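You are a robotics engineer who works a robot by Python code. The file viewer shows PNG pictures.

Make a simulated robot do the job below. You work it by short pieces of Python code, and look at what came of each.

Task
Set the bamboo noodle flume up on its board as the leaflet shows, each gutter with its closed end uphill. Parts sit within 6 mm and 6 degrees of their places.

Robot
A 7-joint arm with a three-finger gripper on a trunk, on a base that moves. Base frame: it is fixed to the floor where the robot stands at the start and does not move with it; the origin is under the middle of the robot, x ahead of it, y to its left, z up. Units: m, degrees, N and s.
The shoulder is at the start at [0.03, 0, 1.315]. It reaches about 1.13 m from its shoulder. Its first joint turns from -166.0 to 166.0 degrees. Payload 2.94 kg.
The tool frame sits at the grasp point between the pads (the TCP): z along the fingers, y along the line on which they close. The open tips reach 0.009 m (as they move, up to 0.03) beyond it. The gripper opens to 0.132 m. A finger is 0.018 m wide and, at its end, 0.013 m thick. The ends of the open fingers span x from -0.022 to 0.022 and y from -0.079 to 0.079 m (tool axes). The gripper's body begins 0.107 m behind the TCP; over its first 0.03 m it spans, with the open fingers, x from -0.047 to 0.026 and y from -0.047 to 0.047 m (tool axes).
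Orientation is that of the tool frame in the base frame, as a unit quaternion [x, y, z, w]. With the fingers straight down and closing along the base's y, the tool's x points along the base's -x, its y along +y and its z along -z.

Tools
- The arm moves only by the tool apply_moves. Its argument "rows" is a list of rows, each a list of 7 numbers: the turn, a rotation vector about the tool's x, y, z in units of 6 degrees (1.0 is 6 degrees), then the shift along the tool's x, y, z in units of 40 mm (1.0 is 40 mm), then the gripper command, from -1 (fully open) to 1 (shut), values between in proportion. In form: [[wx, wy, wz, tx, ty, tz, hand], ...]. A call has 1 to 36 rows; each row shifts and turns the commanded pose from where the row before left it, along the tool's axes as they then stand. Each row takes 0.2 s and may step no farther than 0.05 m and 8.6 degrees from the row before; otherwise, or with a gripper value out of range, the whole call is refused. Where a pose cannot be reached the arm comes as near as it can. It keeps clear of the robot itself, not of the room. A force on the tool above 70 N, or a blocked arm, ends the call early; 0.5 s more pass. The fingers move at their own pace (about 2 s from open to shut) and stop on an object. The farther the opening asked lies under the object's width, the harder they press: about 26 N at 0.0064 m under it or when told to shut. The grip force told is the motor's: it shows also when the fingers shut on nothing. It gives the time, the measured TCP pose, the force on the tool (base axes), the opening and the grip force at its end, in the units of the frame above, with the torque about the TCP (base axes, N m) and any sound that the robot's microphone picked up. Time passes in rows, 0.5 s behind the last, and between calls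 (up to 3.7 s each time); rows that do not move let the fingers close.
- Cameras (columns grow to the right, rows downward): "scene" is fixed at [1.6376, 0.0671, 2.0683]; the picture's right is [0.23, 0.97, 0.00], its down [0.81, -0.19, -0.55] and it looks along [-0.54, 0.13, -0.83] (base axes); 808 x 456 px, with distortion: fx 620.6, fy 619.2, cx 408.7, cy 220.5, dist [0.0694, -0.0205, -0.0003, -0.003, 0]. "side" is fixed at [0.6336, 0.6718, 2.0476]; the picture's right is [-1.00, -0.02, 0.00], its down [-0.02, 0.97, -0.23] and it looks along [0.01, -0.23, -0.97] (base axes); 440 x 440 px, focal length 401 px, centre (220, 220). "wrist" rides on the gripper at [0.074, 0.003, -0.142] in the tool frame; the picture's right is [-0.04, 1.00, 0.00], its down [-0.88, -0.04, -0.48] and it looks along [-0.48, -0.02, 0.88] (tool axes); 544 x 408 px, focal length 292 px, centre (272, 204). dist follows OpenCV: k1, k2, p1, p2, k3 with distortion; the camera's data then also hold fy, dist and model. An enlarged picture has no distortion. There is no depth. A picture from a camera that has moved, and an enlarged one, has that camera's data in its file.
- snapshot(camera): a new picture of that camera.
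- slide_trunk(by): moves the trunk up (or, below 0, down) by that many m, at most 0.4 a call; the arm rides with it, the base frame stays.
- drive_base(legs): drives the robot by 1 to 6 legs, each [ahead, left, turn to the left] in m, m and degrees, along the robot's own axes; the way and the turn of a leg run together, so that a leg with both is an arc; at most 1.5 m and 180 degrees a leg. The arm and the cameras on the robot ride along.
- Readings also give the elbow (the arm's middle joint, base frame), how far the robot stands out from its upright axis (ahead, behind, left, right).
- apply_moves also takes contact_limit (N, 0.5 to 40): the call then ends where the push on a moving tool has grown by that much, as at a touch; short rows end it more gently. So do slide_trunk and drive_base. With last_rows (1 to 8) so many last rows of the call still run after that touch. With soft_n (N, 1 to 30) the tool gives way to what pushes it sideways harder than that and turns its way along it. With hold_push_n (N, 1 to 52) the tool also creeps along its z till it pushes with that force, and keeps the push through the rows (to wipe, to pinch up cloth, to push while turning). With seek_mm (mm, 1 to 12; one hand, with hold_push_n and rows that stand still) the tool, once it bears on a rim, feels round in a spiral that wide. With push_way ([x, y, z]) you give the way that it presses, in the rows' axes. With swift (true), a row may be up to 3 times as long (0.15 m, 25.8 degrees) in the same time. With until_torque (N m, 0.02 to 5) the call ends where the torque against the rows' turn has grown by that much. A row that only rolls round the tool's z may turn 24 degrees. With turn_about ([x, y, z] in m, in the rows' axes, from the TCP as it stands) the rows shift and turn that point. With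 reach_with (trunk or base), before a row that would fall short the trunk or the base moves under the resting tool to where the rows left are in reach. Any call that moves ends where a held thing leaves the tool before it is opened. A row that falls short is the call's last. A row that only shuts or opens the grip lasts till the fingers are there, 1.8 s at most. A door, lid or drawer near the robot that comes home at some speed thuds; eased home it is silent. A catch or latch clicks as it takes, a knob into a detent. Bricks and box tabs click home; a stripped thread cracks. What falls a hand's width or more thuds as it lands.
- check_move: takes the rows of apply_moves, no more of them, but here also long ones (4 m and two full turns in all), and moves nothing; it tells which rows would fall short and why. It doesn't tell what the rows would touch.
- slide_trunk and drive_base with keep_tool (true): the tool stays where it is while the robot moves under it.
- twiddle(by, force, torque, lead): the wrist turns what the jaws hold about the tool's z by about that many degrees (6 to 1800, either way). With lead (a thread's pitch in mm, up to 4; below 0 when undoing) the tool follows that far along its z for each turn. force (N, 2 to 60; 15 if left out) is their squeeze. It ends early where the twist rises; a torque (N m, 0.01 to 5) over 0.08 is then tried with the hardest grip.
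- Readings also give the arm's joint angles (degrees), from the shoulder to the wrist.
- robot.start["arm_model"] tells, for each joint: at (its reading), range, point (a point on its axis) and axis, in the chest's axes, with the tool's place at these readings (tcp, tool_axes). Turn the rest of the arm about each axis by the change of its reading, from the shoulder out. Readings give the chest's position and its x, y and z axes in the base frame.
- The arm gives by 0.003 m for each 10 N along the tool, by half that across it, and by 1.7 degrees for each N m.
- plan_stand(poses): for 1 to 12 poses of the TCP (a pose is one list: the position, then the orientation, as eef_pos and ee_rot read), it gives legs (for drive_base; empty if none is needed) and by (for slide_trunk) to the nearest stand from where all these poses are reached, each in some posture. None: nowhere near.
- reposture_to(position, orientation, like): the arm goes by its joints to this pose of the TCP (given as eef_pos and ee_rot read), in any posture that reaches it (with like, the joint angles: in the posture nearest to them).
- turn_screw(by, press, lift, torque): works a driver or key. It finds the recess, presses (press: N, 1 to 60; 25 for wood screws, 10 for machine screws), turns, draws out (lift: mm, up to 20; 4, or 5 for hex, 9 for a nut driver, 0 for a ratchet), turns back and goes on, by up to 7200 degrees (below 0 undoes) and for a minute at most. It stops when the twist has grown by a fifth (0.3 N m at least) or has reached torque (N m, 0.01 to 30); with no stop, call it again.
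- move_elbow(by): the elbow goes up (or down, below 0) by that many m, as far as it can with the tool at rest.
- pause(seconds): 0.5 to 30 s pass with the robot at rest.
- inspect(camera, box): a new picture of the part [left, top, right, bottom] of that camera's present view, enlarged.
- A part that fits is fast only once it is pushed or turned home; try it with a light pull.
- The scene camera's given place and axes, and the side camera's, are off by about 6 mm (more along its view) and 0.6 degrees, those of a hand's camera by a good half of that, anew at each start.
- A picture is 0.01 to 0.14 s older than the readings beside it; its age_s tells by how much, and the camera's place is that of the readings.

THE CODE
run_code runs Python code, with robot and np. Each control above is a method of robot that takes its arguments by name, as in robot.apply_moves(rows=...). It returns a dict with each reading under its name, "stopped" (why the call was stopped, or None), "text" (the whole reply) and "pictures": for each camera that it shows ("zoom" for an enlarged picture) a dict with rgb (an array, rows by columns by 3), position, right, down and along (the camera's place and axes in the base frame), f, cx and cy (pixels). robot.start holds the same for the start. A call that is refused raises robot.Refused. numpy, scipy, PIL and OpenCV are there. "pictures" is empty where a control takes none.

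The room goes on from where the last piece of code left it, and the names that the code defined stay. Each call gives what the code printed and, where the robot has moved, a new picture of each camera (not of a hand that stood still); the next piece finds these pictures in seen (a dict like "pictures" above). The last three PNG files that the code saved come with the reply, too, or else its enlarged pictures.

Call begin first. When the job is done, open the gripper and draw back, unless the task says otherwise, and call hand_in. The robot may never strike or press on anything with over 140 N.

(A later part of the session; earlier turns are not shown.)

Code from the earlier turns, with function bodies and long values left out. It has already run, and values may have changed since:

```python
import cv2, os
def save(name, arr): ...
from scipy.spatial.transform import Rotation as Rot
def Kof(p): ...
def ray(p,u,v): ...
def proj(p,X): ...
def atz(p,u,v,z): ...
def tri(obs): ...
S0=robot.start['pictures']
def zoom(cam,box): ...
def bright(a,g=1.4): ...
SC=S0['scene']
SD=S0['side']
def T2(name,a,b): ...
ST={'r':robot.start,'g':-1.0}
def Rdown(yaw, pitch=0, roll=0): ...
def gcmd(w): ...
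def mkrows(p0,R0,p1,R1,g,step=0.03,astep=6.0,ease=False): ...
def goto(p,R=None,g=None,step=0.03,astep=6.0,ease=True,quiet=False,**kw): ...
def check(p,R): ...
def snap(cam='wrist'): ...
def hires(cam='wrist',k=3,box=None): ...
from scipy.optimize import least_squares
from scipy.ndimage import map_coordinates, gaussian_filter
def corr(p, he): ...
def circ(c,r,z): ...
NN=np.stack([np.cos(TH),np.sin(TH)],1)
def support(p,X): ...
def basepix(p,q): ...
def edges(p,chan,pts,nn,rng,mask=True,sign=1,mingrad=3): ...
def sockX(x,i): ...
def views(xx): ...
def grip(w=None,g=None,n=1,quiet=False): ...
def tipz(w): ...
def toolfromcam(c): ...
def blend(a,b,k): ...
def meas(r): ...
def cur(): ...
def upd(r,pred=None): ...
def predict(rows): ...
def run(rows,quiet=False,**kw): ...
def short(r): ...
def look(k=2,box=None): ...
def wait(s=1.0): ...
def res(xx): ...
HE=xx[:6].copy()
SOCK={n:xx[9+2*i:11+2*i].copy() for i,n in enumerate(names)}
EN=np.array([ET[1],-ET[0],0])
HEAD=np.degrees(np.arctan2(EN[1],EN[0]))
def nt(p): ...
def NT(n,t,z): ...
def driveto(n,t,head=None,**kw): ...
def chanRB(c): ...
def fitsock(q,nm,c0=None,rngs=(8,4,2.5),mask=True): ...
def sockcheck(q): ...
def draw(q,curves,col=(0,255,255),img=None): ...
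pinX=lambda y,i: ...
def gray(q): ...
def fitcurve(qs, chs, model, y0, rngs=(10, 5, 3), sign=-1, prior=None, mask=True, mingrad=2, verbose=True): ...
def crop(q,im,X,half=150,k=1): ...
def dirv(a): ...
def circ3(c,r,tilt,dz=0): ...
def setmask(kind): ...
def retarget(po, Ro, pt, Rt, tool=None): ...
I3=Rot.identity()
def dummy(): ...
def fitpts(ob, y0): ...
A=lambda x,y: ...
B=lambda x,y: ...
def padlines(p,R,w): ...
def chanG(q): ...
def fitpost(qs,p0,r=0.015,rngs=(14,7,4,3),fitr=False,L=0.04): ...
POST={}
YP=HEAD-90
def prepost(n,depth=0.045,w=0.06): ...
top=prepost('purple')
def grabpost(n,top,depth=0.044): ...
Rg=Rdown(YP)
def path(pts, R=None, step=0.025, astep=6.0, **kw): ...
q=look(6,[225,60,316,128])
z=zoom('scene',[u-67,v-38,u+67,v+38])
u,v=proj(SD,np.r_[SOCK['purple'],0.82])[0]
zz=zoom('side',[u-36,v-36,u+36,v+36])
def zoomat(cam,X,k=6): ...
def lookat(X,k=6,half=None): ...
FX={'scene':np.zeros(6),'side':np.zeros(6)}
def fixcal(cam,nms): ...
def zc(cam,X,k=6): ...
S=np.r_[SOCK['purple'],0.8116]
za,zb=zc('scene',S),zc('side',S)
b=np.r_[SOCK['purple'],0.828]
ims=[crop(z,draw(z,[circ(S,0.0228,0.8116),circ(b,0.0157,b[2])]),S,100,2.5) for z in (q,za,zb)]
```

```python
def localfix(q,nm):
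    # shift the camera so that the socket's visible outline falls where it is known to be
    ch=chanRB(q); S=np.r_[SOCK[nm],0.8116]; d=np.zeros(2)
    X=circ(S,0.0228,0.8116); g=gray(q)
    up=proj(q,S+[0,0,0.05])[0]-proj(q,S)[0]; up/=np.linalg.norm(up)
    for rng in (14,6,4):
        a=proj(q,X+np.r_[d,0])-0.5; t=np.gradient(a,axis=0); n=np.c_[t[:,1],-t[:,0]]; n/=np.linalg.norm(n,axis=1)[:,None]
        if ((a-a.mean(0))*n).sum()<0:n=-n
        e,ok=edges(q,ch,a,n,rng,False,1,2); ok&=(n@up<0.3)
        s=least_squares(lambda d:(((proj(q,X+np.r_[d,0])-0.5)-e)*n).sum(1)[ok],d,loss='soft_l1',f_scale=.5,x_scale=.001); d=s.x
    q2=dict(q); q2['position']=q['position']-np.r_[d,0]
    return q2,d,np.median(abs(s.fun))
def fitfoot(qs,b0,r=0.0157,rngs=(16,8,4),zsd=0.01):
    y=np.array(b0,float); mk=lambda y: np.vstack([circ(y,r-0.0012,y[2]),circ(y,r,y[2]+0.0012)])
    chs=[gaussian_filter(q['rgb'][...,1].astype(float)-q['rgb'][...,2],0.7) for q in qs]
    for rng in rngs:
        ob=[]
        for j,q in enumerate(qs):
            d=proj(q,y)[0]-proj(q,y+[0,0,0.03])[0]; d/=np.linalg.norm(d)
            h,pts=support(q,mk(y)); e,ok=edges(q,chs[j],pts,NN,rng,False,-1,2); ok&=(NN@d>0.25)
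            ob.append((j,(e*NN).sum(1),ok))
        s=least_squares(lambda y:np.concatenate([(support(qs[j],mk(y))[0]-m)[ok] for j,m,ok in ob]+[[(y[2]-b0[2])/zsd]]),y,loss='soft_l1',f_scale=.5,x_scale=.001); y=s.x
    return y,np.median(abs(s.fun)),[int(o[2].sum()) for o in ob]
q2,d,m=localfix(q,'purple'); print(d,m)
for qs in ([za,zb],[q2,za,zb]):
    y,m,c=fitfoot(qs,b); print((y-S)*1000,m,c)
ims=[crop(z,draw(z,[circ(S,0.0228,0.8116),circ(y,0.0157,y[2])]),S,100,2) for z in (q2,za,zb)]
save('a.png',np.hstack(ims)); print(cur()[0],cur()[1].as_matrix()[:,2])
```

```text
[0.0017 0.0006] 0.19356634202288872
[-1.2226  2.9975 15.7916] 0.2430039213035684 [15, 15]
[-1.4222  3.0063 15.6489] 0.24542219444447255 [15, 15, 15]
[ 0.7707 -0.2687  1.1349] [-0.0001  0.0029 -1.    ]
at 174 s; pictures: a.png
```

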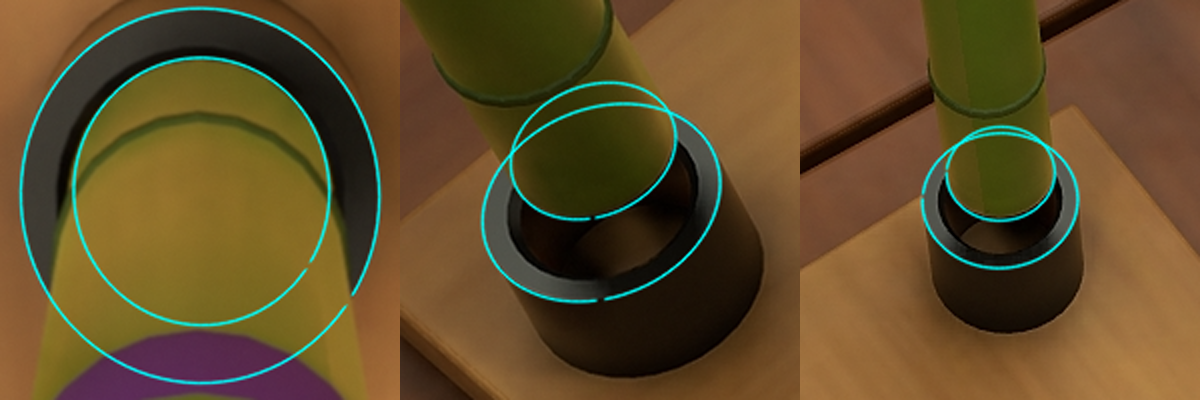

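```python
def heldtop():
    q=look(3,[182,120,362,256]); p,R=toolfromcam(q['raw'])
    t0=p+R.apply([0,0,-ST['topd']])
    setmask('none')
    y=fitcurve([q],[gray(q)],lambda y:[circ(y,0.0157,t0[2]-0.0012)[np.r_[0:90]]],t0[:2],rngs=(1,),verbose=False,sign=0) if False else None
    ch=chanG(q); y=t0[:2].copy()
    mk=lambda y: np.vstack([circ(y,0.0145,t0[2]),circ(y,0.0157,t0[2]-0.0012)])
    for rng in (16,8,4):
        h,pts=support(q,mk(y)); e,ok=edges(q,ch,pts,NN,rng,False,0,1.0); ok&=(NN[:,1]>0.3)
        m=(e*NN).sum(1)
        s=least_squares(lambda y:(support(q,mk(y))[0]-m)[ok],y,loss='soft_l1',f_scale=.5,x_scale=.001); y=s.x
    t=np.r_[y,t0[2]]; d=R.inv().apply(t-p); print('top in tool',(d*1000).round(1),np.median(abs(s.fun)).round(2),ok.sum())
    return d,draw(q,[circ(t,0.0157,t[2]-0.0012)])
def footnow(nm,b0,cams=('wrist','scene','side'),zsd=0.01):
    S=np.r_[SOCK[nm],0.8116]; qs=[]
    for c in cams:
        if c=='wrist':
            q=lookat(S,5); q,d,m=localfix(q,nm); print('  wrist fix',(d*1000).round(1),round(m,2))
        else: q=zc(c,S)
        qs.append(q)
    y,m,c=fitfoot(qs,b0,zsd=zsd); print('  foot-socket',((y-S)*1000).round(1),round(m,2),c)
    im=np.hstack([crop(z,draw(z,[circ(S,0.0228,0.8116),circ(y,0.0157,y[2])]),(S+y)/2,130,1.3) for z in qs])
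    return y,im
def alignpost(nm,foot,dtop,h,gain=1.0):
    p,R=cur(); top=p+R.apply(dtop); ax=top-foot; L=np.linalg.norm(ax); ax/=L
    rv=np.cross(ax,[0,0,1.]); print('  lean deg',np.degrees(np.linalg.norm(rv)).round(2),'L',L.round(4))
    tgt=np.r_[SOCK[nm],0.8116+h]
    p1,R1=retarget(foot,Rot.from_rotvec(-rv*gain),tgt,I3)
    goto(p1,R1,step=0.004,astep=0.7,quiet=True); return tgt
dtop,im0=heldtop()
tgt=alignpost('purple',y,dtop,0.008)
foot,im=footnow('purple',tgt)
save('a.png',np.hstack([im,cv2.resize(im0,(450,im.shape[0]))]))
```

```text
top in tool [  1.6  -0.2 -15.4] 0.56 13
  lean deg 0.91 L 0.3231
  wrist fix [ 0.1 -0.3] 0.01
  foot-socket [-0.4  0.7  8.8] 0.25 [15, 15, 15]
at 175 s; pictures: scene, wrist, side, a.png
```

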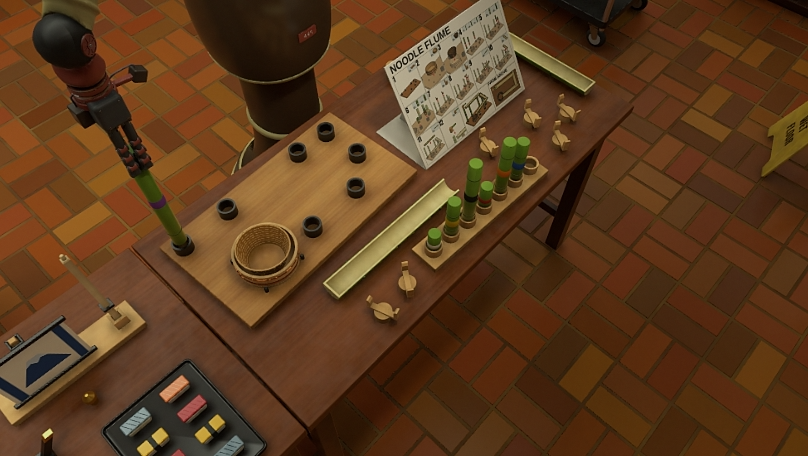

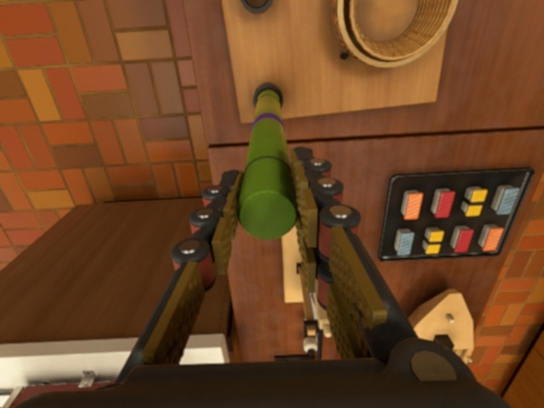

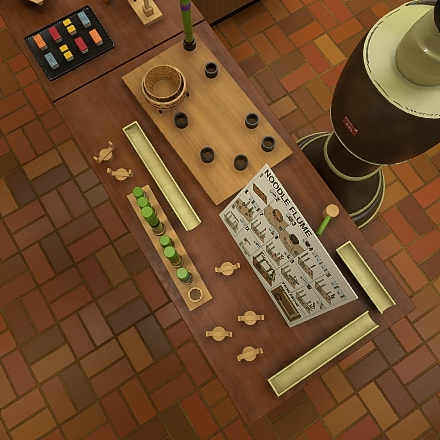

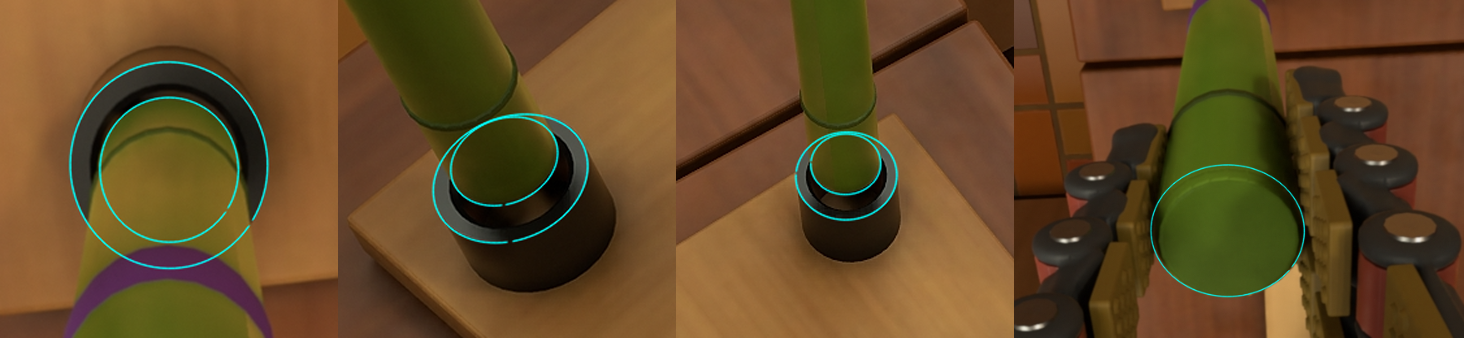

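```python
def insert(nm,foot,lim=5):
    S=np.r_[SOCK[nm],0.8116]; p,R=cur(); z0=p[2]-(foot[2]-0.7823)
    p1=p+np.r_[S[:2]-foot[:2],-(foot[2]-S[2])+0.003]
    goto(p1,R,step=0.003,ease=False,quiet=True)
    r=goto(np.r_[p1[:2],z0-0.004],R,step=0.002,ease=False,contact_limit=lim)
    gap=cur()[0][2]-z0; print('  foot above the board by mm',round(gap*1000,1)); return gap
gap=insert('purple',foot)
za,zb=zc('scene',np.r_[SOCK['purple'],0.82]),zc('side',np.r_[SOCK['purple'],0.82])
save('a.png',np.hstack([crop(z,z['rgb'],np.r_[SOCK['purple'],0.81],110,1.5) for z in (za,zb)]))
```

```text
t 180.0 p [ 0.7684 -0.271   1.0902] yaw -56.2 z [ 0.015 -0.001 -1.   ] F [-0.4, 0.2, 0.4] T [0.0, -0.02, 0.01] w 0.0313 gf 26.0
   | stopped in row 19: the force on the tool changed by as much as was asked; the commanded pose now lies on the row's line, as far along as the tool got
  foot above the board by mm 0.5
at 180 s; pictures: scene, wrist, side, a.png
```

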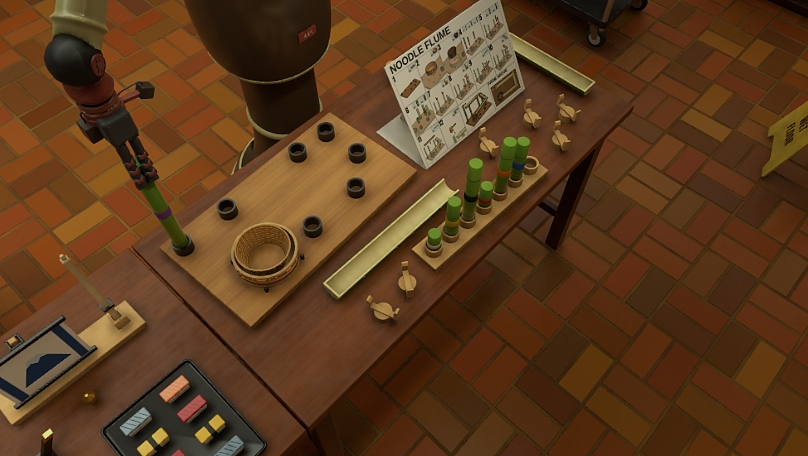

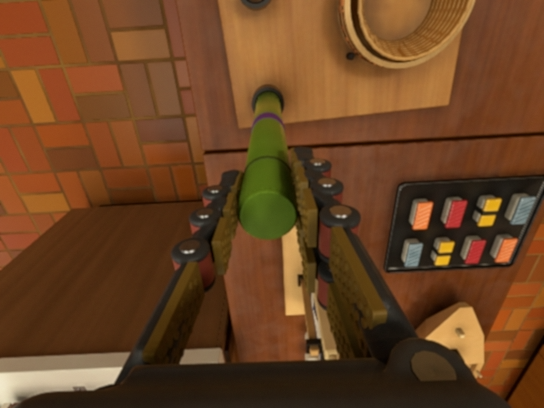

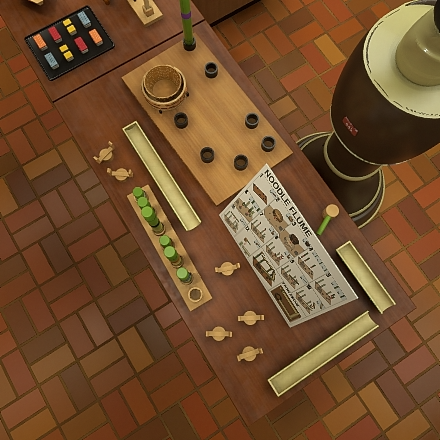

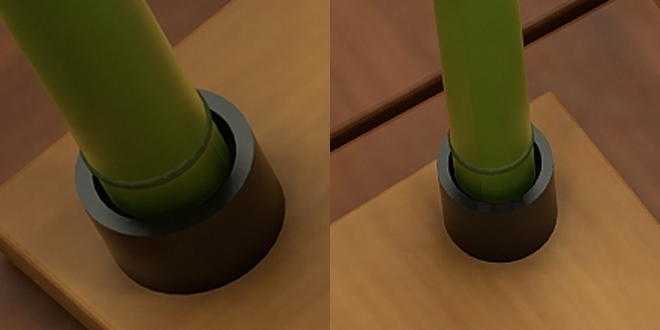

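```python
PLACED={}
def letgo(nm,up=0.075):
    p,R=cur(); PLACED[nm]=np.r_[SOCK[nm],p[2]+ST['topd']]
    grip(0.037,n=1,quiet=True); grip(0.06,n=1,quiet=True)
    r=goto(p+[0,0,up],R,step=0.008)
    q=look(3,[182,100,362,236]); setmask(0.06)
    y,m,c=fitpost([q],PLACED[nm],r=0.0157,rngs=(12,6,4))
    o=q['position']; y2=o+(y[:3]-o)*(PLACED[nm][2]-o[2])/(y[2]-o[2]); print(nm,'top',y2,'off socket',((y2[:2]-SOCK[nm])*1000).round(1),round(m,2))
letgo('purple')
path([NT(0.60,-0.50,1.17),NT(0.86,-0.16,1.12)],Rg,quiet=True)
top=prepost('black')
```

```text
t 184.9 p [ 0.7685 -0.2721  1.1659] yaw -56.2 z [ 0.015 -0.001 -1.   ] F [-0.5, 0.5, -0.2] T [0.03, -0.01, 0.04] w 0.0605 gf 0.1
purple top [ 0.7677 -0.2696  1.1056] off socket [ 1.  -0.4] 0.16
every row is in reach
t 194.3 p [0.837  0.4104 1.0624] yaw -56.2 z [ 0.005  0.002 -1.   ] F [0.5, 0.3, -0.4] T [-0.01, -0.01, -0.02] w 0.0605 gf 0.2
top [0.8368 0.4104 1.0055 0.0157] at known z [0.8368 0.4104 1.0055] diff [-1.4  1.   0. ] 0.2369929957757222 [18]
at 194 s; pictures: scene, wrist, side, a.png
```

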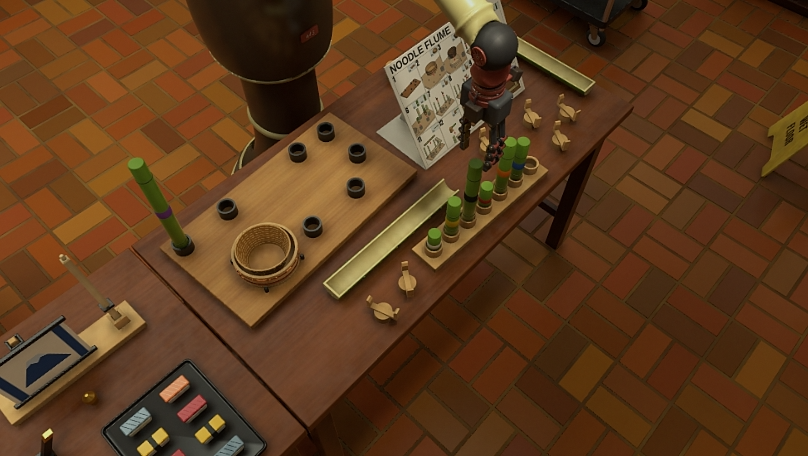

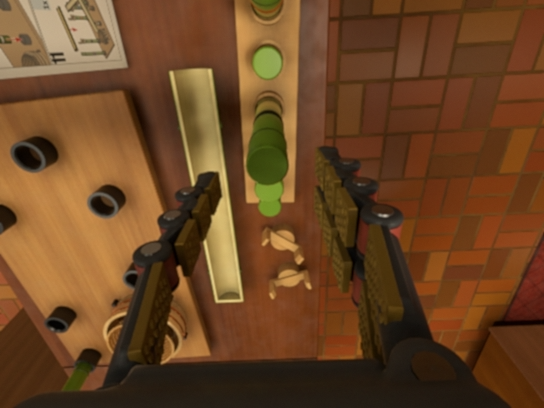

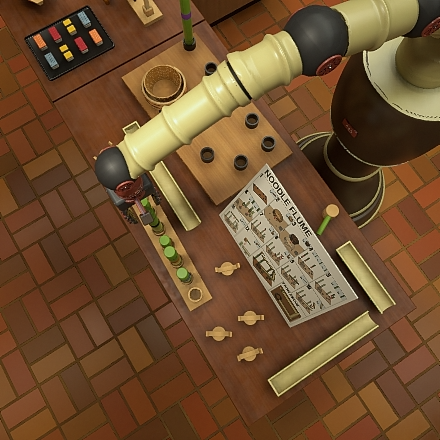

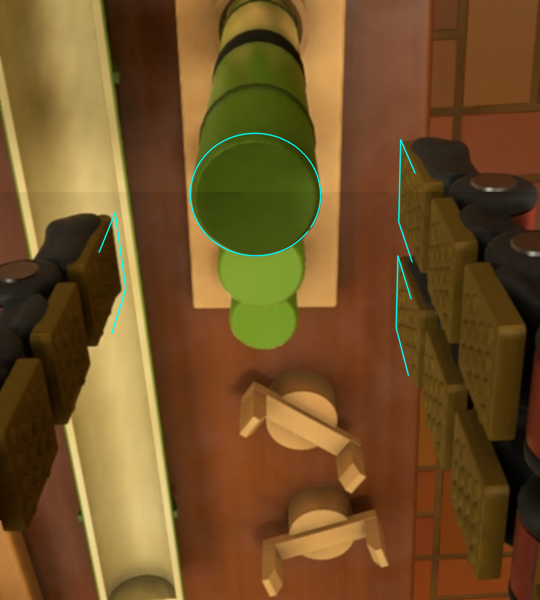

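```python
RACKZ=0.7727
def grabpost(n,top,depth=0.044):
    Rg=Rdown(YP); pg=np.r_[top[:2],top[2]-depth+0.03]
    r=goto(pg,Rg,step=0.006,contact_limit=5,quiet=True)
    if r['stopped']: return False
    look(1); goto(pg,Rg,ease=False,quiet=True); look(1)
    grip(0.036,n=1,quiet=True); r=grip(g=1,n=3); look(1)
    ST['topd']=top[2]-cur()[0][2]; ST['footd']=cur()[0][2]-RACKZ
    p,R=cur()
    r=goto(p+[0,0,0.045],R,step=0.004,ease=False,contact_limit=12)
    return (not r['stopped']) and 0.028<r['grip_width']<0.034
def hoverpost(nm,via,zc_=0.90,cams=('wrist','scene','side')):
    fd=ST['footd']; Rg=Rdown(YP)
    pts=[NT(a,b,zc_+fd) for a,b in via]+[np.r_[SOCK[nm],zc_+fd]]
    path(pts,Rg,quiet=True); look(1)
    goto(np.r_[SOCK[nm],0.8116+0.016+fd],Rg,step=0.015); look(1)
    p,R=cur(); b0=p+R.apply([0,0,fd])
    foot,im=footnow(nm,b0,cams,zsd=0.002)
    tgt=alignpost(nm,foot,np.array([0,0,-ST['topd']]),0.008)
    foot,im=footnow(nm,tgt,cams,zsd=0.002); save('a.png',im); return foot
if grabpost('black',(top+POST['black'][:3])/2):
    p=cur()[0]; goto(p+[0,0,0.03]-0.04*EN,quiet=True)
    foot=hoverpost('black',[(0.80,-0.20),(0.56,-0.42)])
```

```text
t 201.4 p [0.8359 0.409  0.9924] yaw -56.2 z [-0.009  0.    -1.   ] F [0.1, 0.0, -0.1] T [-0.04, 0.0, 0.0] w 0.0312 gf 26.4
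   | mean force: [0.01, -0.18, 0.02]
t 204.4 p [0.8352 0.4097 1.0358] yaw -56.2 z [-0.009  0.    -1.   ] F [0.4, -0.5, -0.1] T [-0.05, 0.01, 0.01] w 0.0312 gf 25.9
t 215.8 p [ 0.6838 -0.1617  1.0469] yaw -56.6 z [ 0.001  0.002 -1.   ] F [0.7, 0.3, -0.7] T [-0.01, 0.02, 0.03] w 0.0312 gf 26.2
  wrist fix [0.7 0. ] 0.02
  foot-socket [ 1.3  0.7 20.2] 0.23 [15, 15, 15]
  lean deg 0.31 L 0.2276
  wrist fix [0.5 1. ] 0.21
  foot-socket [ 0.7 -0.2  8.4] 0.23 [15, 15, 15]
at 218 s; pictures: scene, wrist, side, a.png
```

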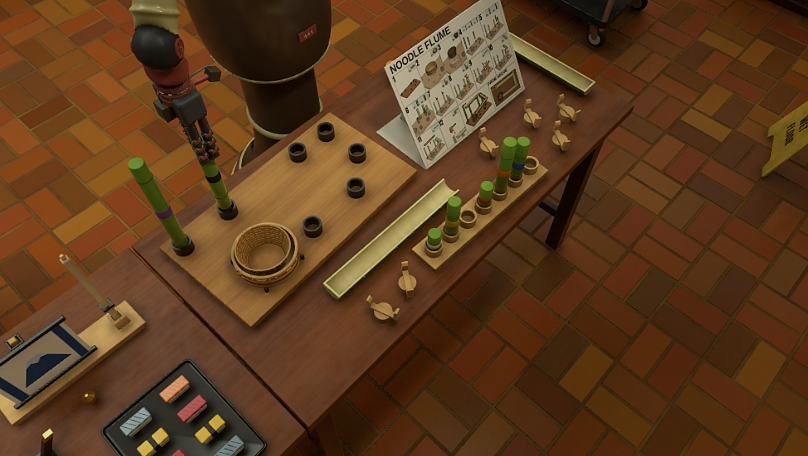

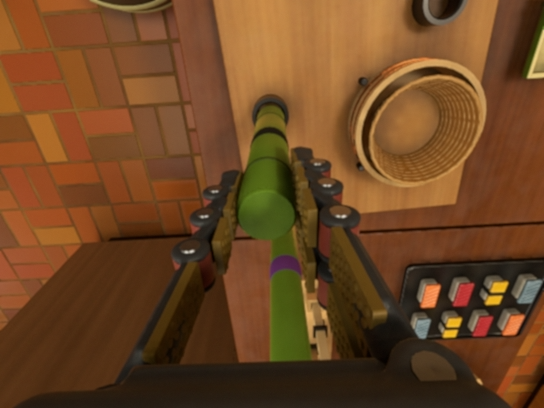

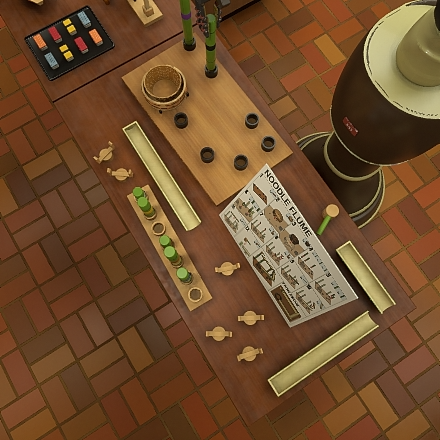

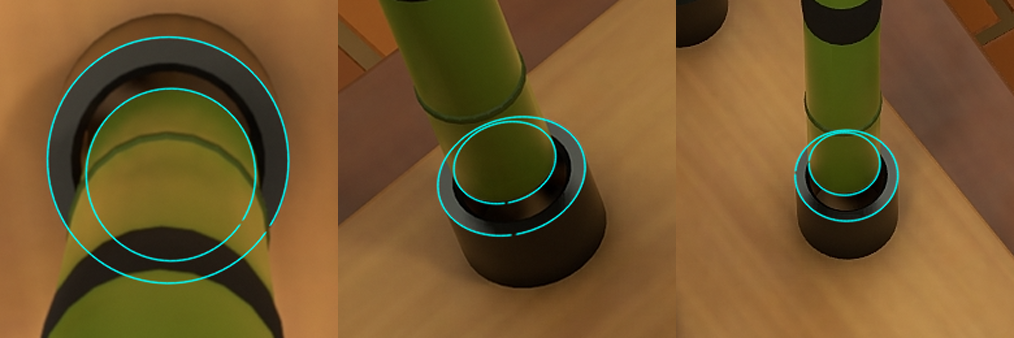

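```python
gap=insert('black',foot)
if abs(gap)<0.004:
    letgo('black')
    path([NT(0.60,-0.42,1.12),NT(0.82,-0.18,1.10),NT(0.90,-0.02,1.08)],Rg,quiet=True)
    top=prepost('orange')
```

```text
t 222.9 p [ 0.6846 -0.1612  0.9973] yaw -56.6 z [-0.    -0.004 -1.   ] F [-0.7, -0.1, 0.7] T [-0.01, -0.07, 0.02] w 0.0312 gf 26.2
   | stopped in row 19: the force on the tool changed by as much as was asked; the commanded pose now lies on the row's line, as far along as the tool got
  foot above the board by mm -0.0
t 227.8 p [ 0.6824 -0.1623  1.074 ] yaw -56.6 z [-0.    -0.004 -1.   ] F [0.2, 0.3, 0.7] T [0.04, 0.04, -0.01] w 0.0599 gf 0.2
black top [ 0.6862 -0.1641  1.0101] off socket [ 0.7 -2.3] 0.11
every row is in reach
t 239.4 p [0.7736 0.5128 1.0367] yaw -56.2 z [ 0.  0. -1.] F [0.2, -0.9, -0.5] T [-0.01, 0.04, -0.01] w 0.0599 gf 0.0
top [0.7742 0.5114 0.9804 0.0157] at known z [0.7742 0.5113 0.9802] diff [-0.8 -0.9  0. ] 0.3071592075230001 [15]
at 239 s; pictures: scene, wrist, side, a.png
```

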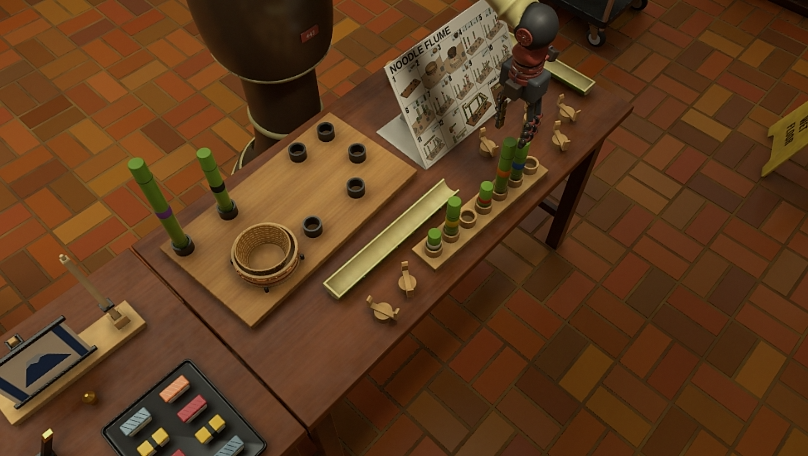

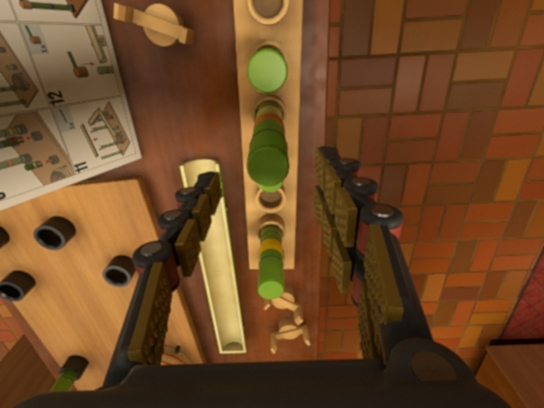

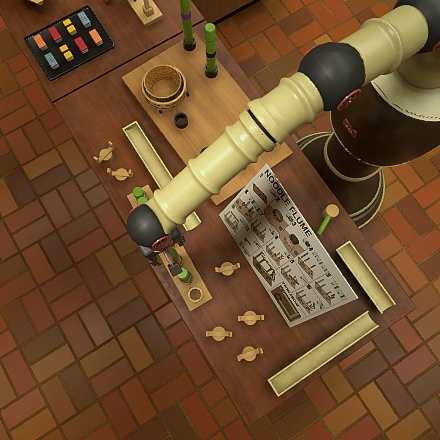

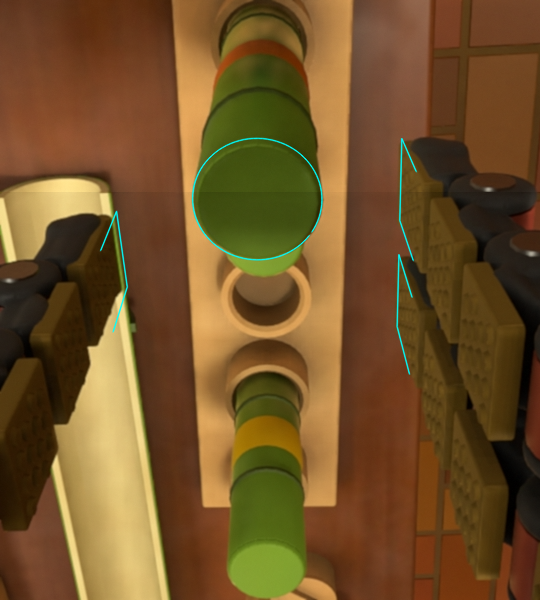

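```python
if grabpost('orange',(top+POST['orange'][:3])/2):
    p=cur()[0]; goto(p+[0,0,0.03]-0.05*EN,quiet=True)
    foot=hoverpost('orange',[(0.84,-0.10),(0.80,-0.27)])
```

```text
t 245.8 p [0.7741 0.5119 0.9658] yaw -56.2 z [ 0.     0.004 -1.   ] F [0.7, 0.1, 0.4] T [0.02, -0.02, 0.01] w 0.0313 gf 25.6
   | mean force: [0.14, 0.07, 0.34]
t 248.7 p [0.7727 0.5117 1.0103] yaw -56.2 z [-0.002  0.005 -1.   ] F [-0.5, -1.3, -0.3] T [-0.01, -0.01, 0.0] w 0.0313 gf 25.5
t 260.2 p [0.5388 0.0283 1.0203] yaw -56.2 z [ 0.004 -0.002 -1.   ] F [0.7, 0.5, -1.8] T [-0.02, 0.03, 0.0] w 0.0313 gf 25.8
  wrist fix [0.9 2.3] 0.21
  foot-socket [-1.8 -2.6 20.6] 0.27 [15, 15, 15]
  lean deg 1.12 L 0.2025
  wrist fix [1.2 0.7] 0.22
  foot-socket [0.  0.4 8.5] 0.26 [15, 15, 15]
at 262 s; pictures: scene, wrist, side, a.png
```

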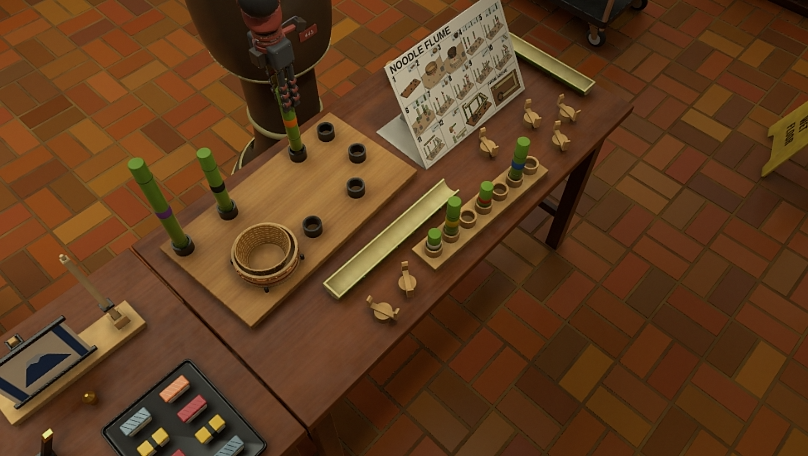

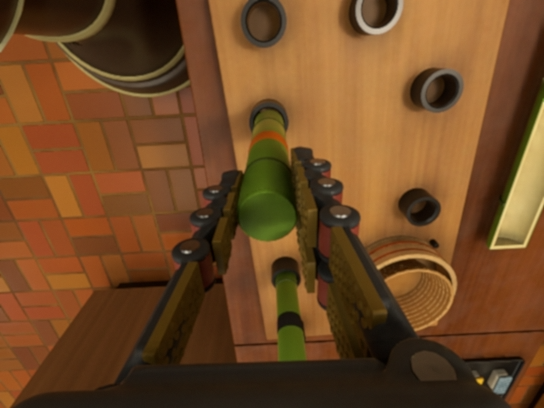

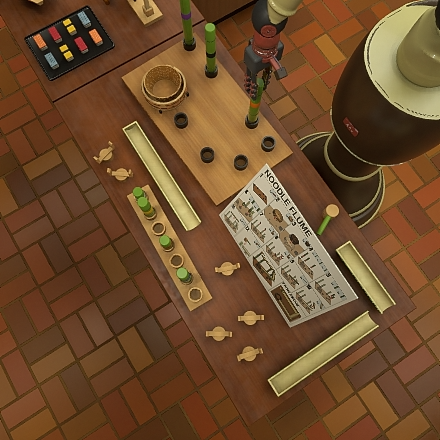

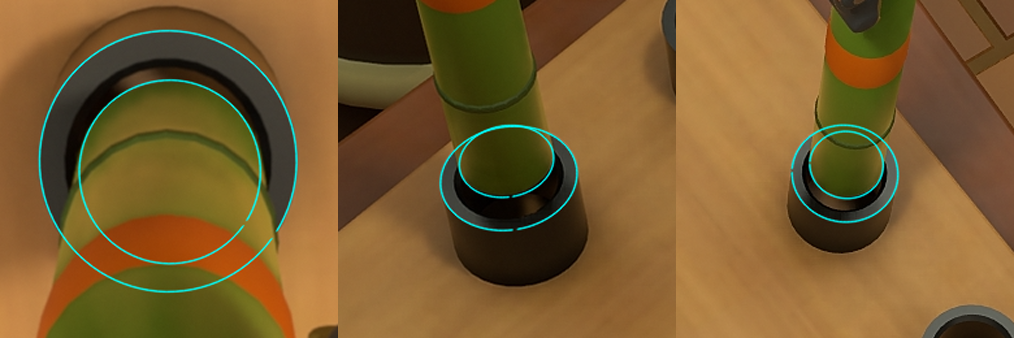

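```python
RACKZ=0.776
gap=insert('orange',foot)
if abs(gap)<0.004:
    letgo('orange')
    path([NT(0.60,-0.28,1.09),NT(0.82,-0.20,1.08),NT(0.90,0.04,1.03)],Rg,quiet=True)
    top=prepost('blue'); print(ST['r']['joint angles'],ST['r']['elbow'],ST['r']['chest position'])
```

```text
t 267.1 p [0.5403 0.026  0.9712] yaw -56.2 z [ 0.004  0.025 -1.   ] F [0.0, 0.3, -1.1] T [0.02, 0.01, 0.01] w 0.0313 gf 25.7
   | stopped in row 19: the force on the tool changed by as much as was asked; the commanded pose now lies on the row's line, as far along as the tool got
  foot above the board by mm 0.2
t 271.7 p [0.5399 0.0265 1.046 ] yaw -56.2 z [ 0.01   0.022 -1.   ] F [0.2, -0.9, -0.8] T [0.02, 0.02, 0.02] w 0.06 gf 0.0
orange top [0.5426 0.0278 0.9849] off socket [ 1.  -0.3] 0.07
every row is in reach
t 281.5 p [0.7448 0.5635 0.9862] yaw -56.5 z [-0.001 -0.002 -1.   ] F [0.4, -0.3, 0.5] T [0.02, 0.01, 0.01] w 0.06 gf 0.1
top [0.7442 0.5623 0.9314 0.0157] at known z [0.7443 0.5621 0.9309] diff [ 0.6 -1.5  0. ] 0.23329465906306268 [18]
[-6.7, 67.0, 12.1, 36.9, 0.0, 63.6, 97.0] [0.4409, 0.3037, 1.4042] [0.0969, 0.0107, 1.3142]
at 282 s; pictures: scene, wrist, side, a.png
```

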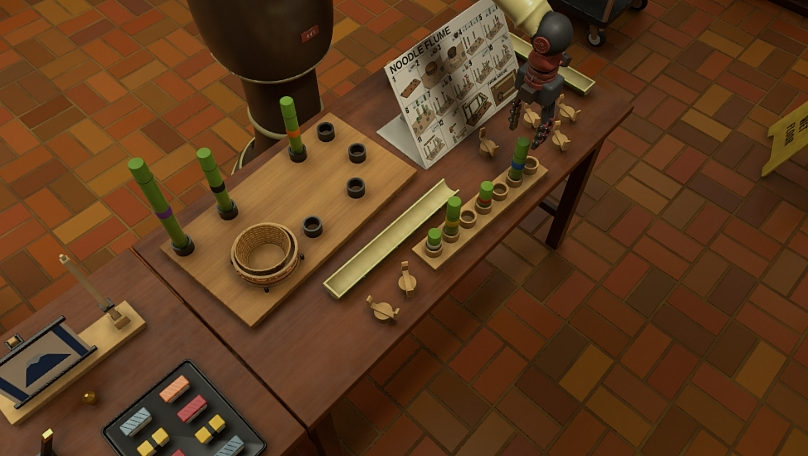

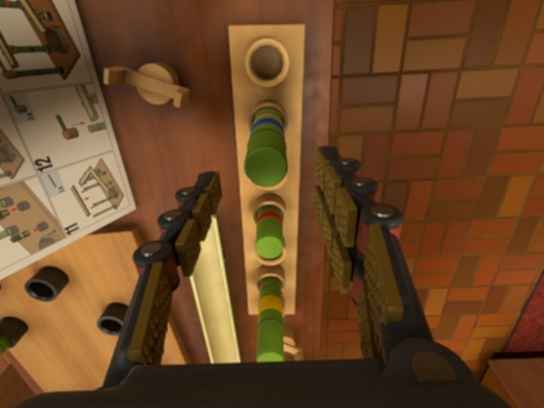

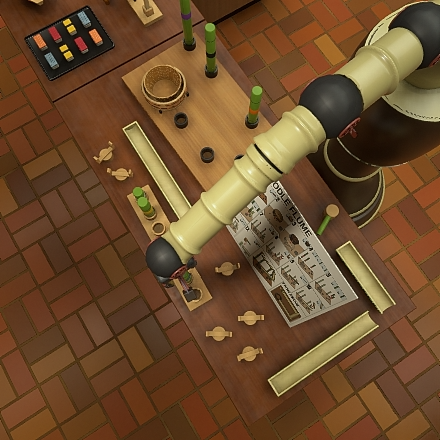

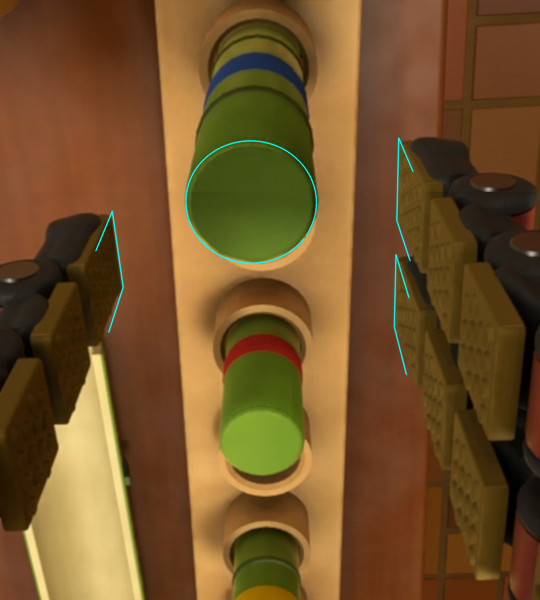

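```python
if grabpost('blue',(top+POST['blue'][:3])/2):
    p=cur()[0]; goto(p+[0,0,0.04]-0.06*EN,quiet=True)
    foot=hoverpost('blue',[(0.85,-0.05),(0.78,-0.21),(0.58,-0.20)])
```

```text
t 288.0 p [0.7431 0.5629 0.9164] yaw -56.2 z [-0.002 -0.004 -1.   ] F [0.9, 0.0, 0.4] T [0.0, -0.01, 0.0] w 0.0315 gf 25.6
   | mean force: [0.02, 0.14, 0.13]
t 290.9 p [0.7429 0.5613 0.961 ] yaw -56.2 z [-0.002 -0.004 -1.   ] F [-0.6, 0.2, -0.8] T [-0.05, -0.04, 0.0] w 0.0315 gf 26.2
t 304.4 p [0.4841 0.1094 0.9677] yaw -56.2 z [ 0.003  0.001 -1.   ] F [0.4, -0.8, -0.4] T [0.01, 0.0, 0.01] w 0.0315 gf 26.0
  wrist fix [-0.1  0.5] 0.21
  foot-socket [-3.5  0.8 16.2] 0.25 [15, 15, 15]
  lean deg 1.05 L 0.1539
  wrist fix [0.5 1.5] 0.22
  foot-socket [-0.8 -0.6  8.2] 0.24 [15, 15, 15]
at 306 s; pictures: scene, wrist, side, a.png
```

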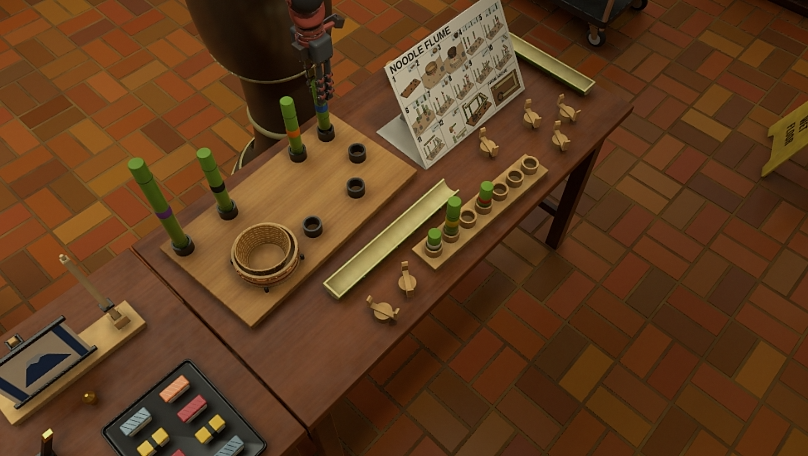

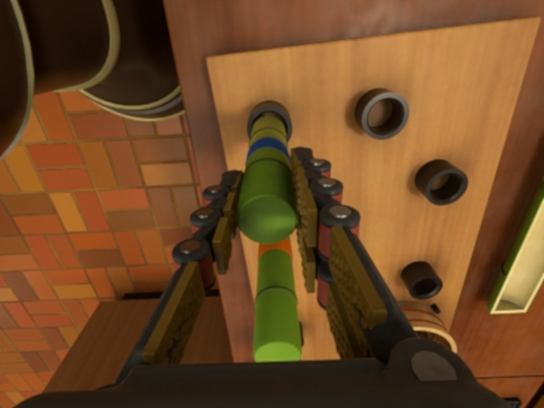

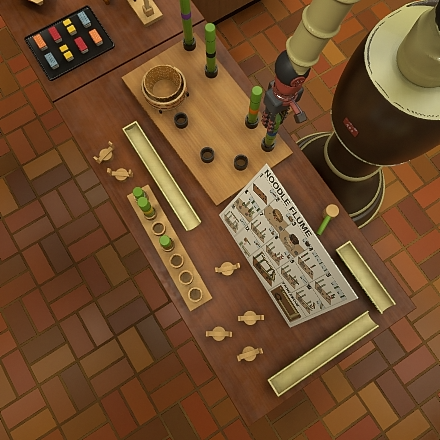

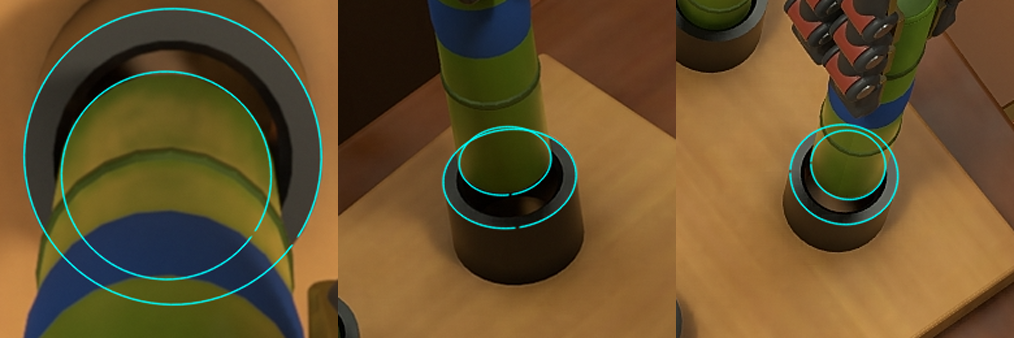

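```python
gap=insert('blue',foot)
if abs(gap)<0.004:
    letgo('blue',0.09)
    p=cur()[0]
    YP=HEAD+90
    path([(np.r_[p[:2],1.10],Rg),(NT(0.64,-0.22,1.10),Rdown(HEAD)),(NT(0.86,-0.20,1.04),Rdown(YP))],quiet=True)
    top=prepost('yellow'); print(ST['r']['joint angles'])
```

```text
t 310.9 p [0.4861 0.1134 0.924 ] yaw -56.3 z [ 0.013 -0.009 -1.   ] F [-1.6, -0.2, -0.6] T [-0.01, 0.04, 0.03] w 0.0315 gf 26.1
   | stopped in row 19: the force on the tool changed by as much as was asked; the commanded pose now lies on the row's line, as far along as the tool got
  foot above the board by mm 1.5
t 316.3 p [0.4868 0.1116 1.0129] yaw -56.3 z [ 0.011 -0.013 -1.   ] F [-0.5, 0.0, -0.1] T [-0.01, 0.0, 0.0] w 0.06 gf 0.0
blue top [0.4867 0.11   0.9377] off socket [ 0.2 -0.7] 0.23
every row is in reach
t 327.7 p [0.8697 0.3579 0.9787] yaw 123.6 z [ 0.008  0.002 -1.   ] F [-1.3, 0.8, 0.4] T [0.01, -0.02, 0.0] w 0.06 gf 0.0
top [0.868  0.3582 0.9208 0.0157] at known z [0.8685 0.3573 0.9232] diff [-0.8 -0.5  0. ] 0.20092084501714425 [18]
[10.0, 66.3, 12.7, 38.5, 0.0, 61.8, -99.6]
at 328 s; pictures: scene, wrist, side, a.png
```

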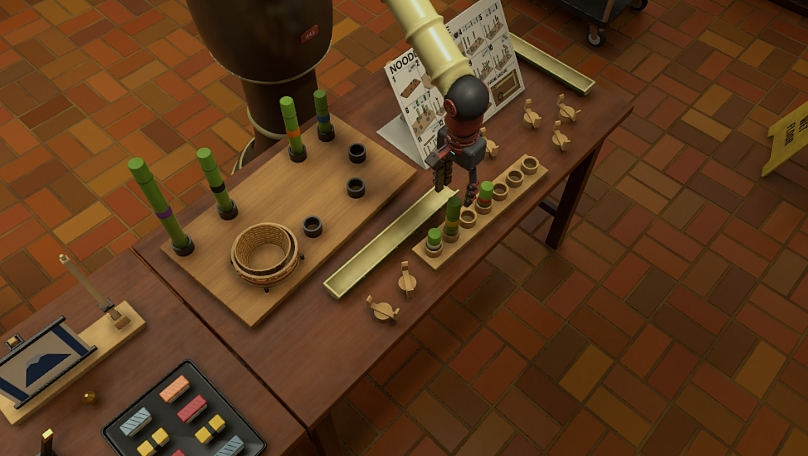

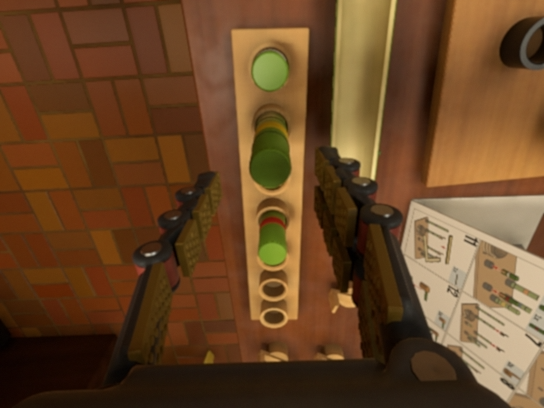

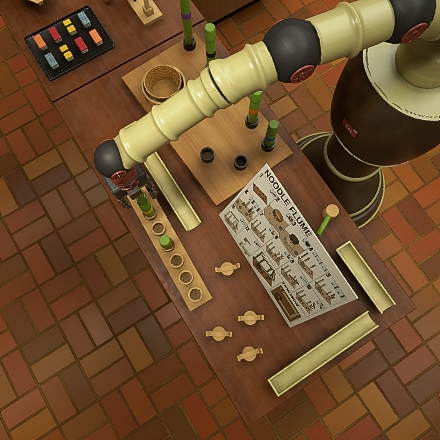

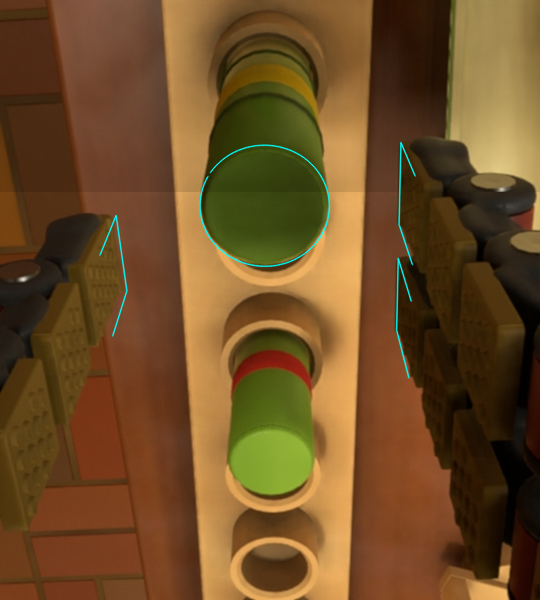

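```python
POST['yellow'][2]=0.9215; top[2]=0.9215
if grabpost('yellow',(top+POST['yellow'][:3])/2):
    p=cur()[0]; goto(p+[0,0,0.04]-0.06*EN,quiet=True)
    foot=hoverpost('yellow',[(0.78,-0.19)],zc_=0.88)
```

```text
t 334.8 p [0.8675 0.3605 0.9061] yaw 124.1 z [-0.004 -0.003 -1.   ] F [0.1, -0.5, 0.3] T [0.0, 0.03, -0.01] w 0.0311 gf 25.7
   | mean force: [0.01, -0.04, -0.1]
t 337.7 p [0.8682 0.3594 0.9502] yaw 124.1 z [-0.002 -0.004 -1.   ] F [0.2, 0.2, -1.0] T [-0.01, -0.02, -0.04] w 0.0311 gf 26.8
t 345.9 p [0.5769 0.1808 0.9571] yaw 123.5 z [-0.002 -0.004 -1.   ] F [0.1, -0.3, -0.5] T [0.02, 0.01, 0.06] w 0.0311 gf 25.4
  wrist fix [-0.9  0.5] 0.24
  foot-socket [-0.3 -1.2 16.6] 0.35 [15, 15, 15]
  lean deg 0.46 L 0.1442
  wrist fix [1.5 0.6] 0.24
  foot-socket [ 1.  -0.3  8.3] 0.25 [15, 16, 15]
at 347 s; pictures: scene, wrist, side, a.png
```

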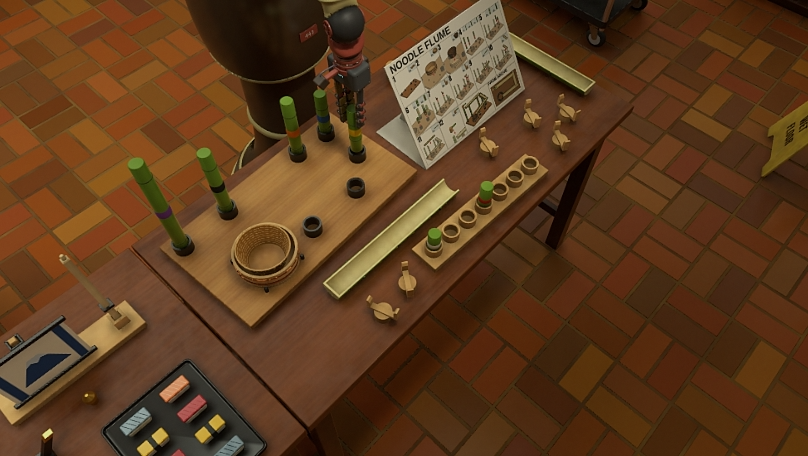

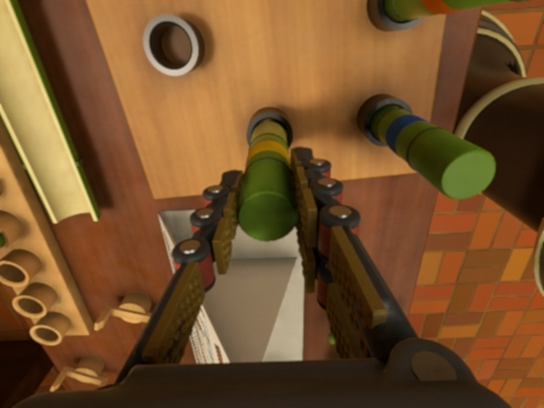

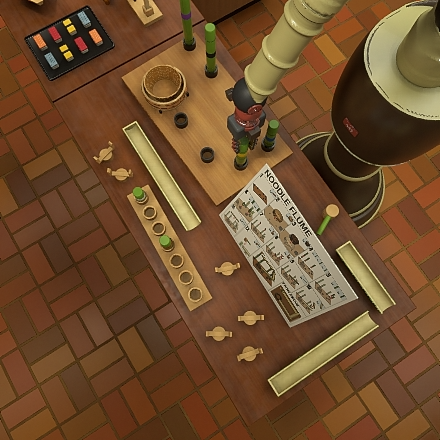

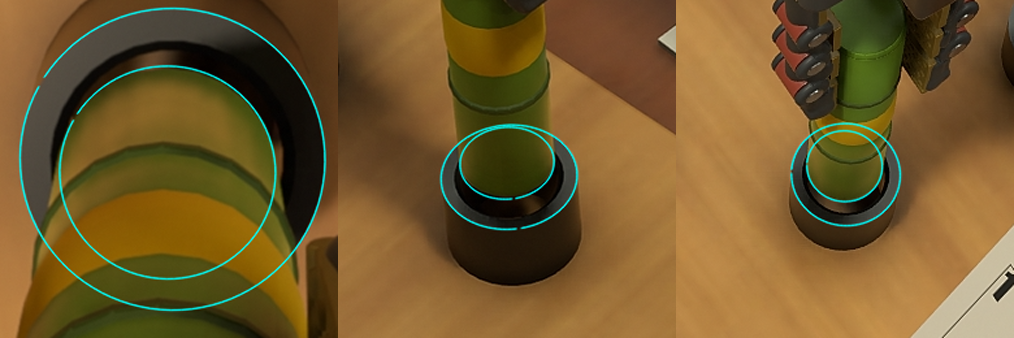

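```python
gap=insert('yellow',foot)
if abs(gap)<0.004:
    letgo('yellow',0.09)
    path([NT(0.80,-0.19,1.0),NT(0.90,-0.08,0.96)],Rdown(YP),quiet=True)
    top=prepost('red'); print(ST['r']['joint angles'])
```

```text
t 352.4 p [0.5766 0.1815 0.9123] yaw 123.5 z [-0.002 -0.004 -1.   ] F [-0.4, -0.9, -0.2] T [-0.01, -0.03, 0.02] w 0.0311 gf 25.7
   | stopped in row 19: the force on the tool changed by as much as was asked; the commanded pose now lies on the row's line, as far along as the tool got
  foot above the board by mm 0.5
t 357.8 p [0.5767 0.1822 1.0024] yaw 123.4 z [-0.004  0.002 -1.   ] F [-0.9, 0.0, 0.9] T [0.01, -0.02, 0.02] w 0.0601 gf 0.0
yellow top [0.5772 0.1827 0.9267] off socket [-0.3  3. ] 0.09
every row is in reach
t 364.8 p [0.8072 0.4596 0.9219] yaw 123.4 z [-0.003 -0.001 -1.   ] F [0.5, 0.6, 0.5] T [-0.01, 0.0, -0.01] w 0.0601 gf 0.0
top [0.8057 0.4606 0.8673 0.0157] at known z [0.8056 0.4608 0.8668] diff [-1.  0.  0.] 0.04426208240110796 [17]
[1.7, 70.5, 13.4, 36.9, 0.2, 58.9, -91.4]
at 365 s; pictures: scene, wrist, side, a.png
```

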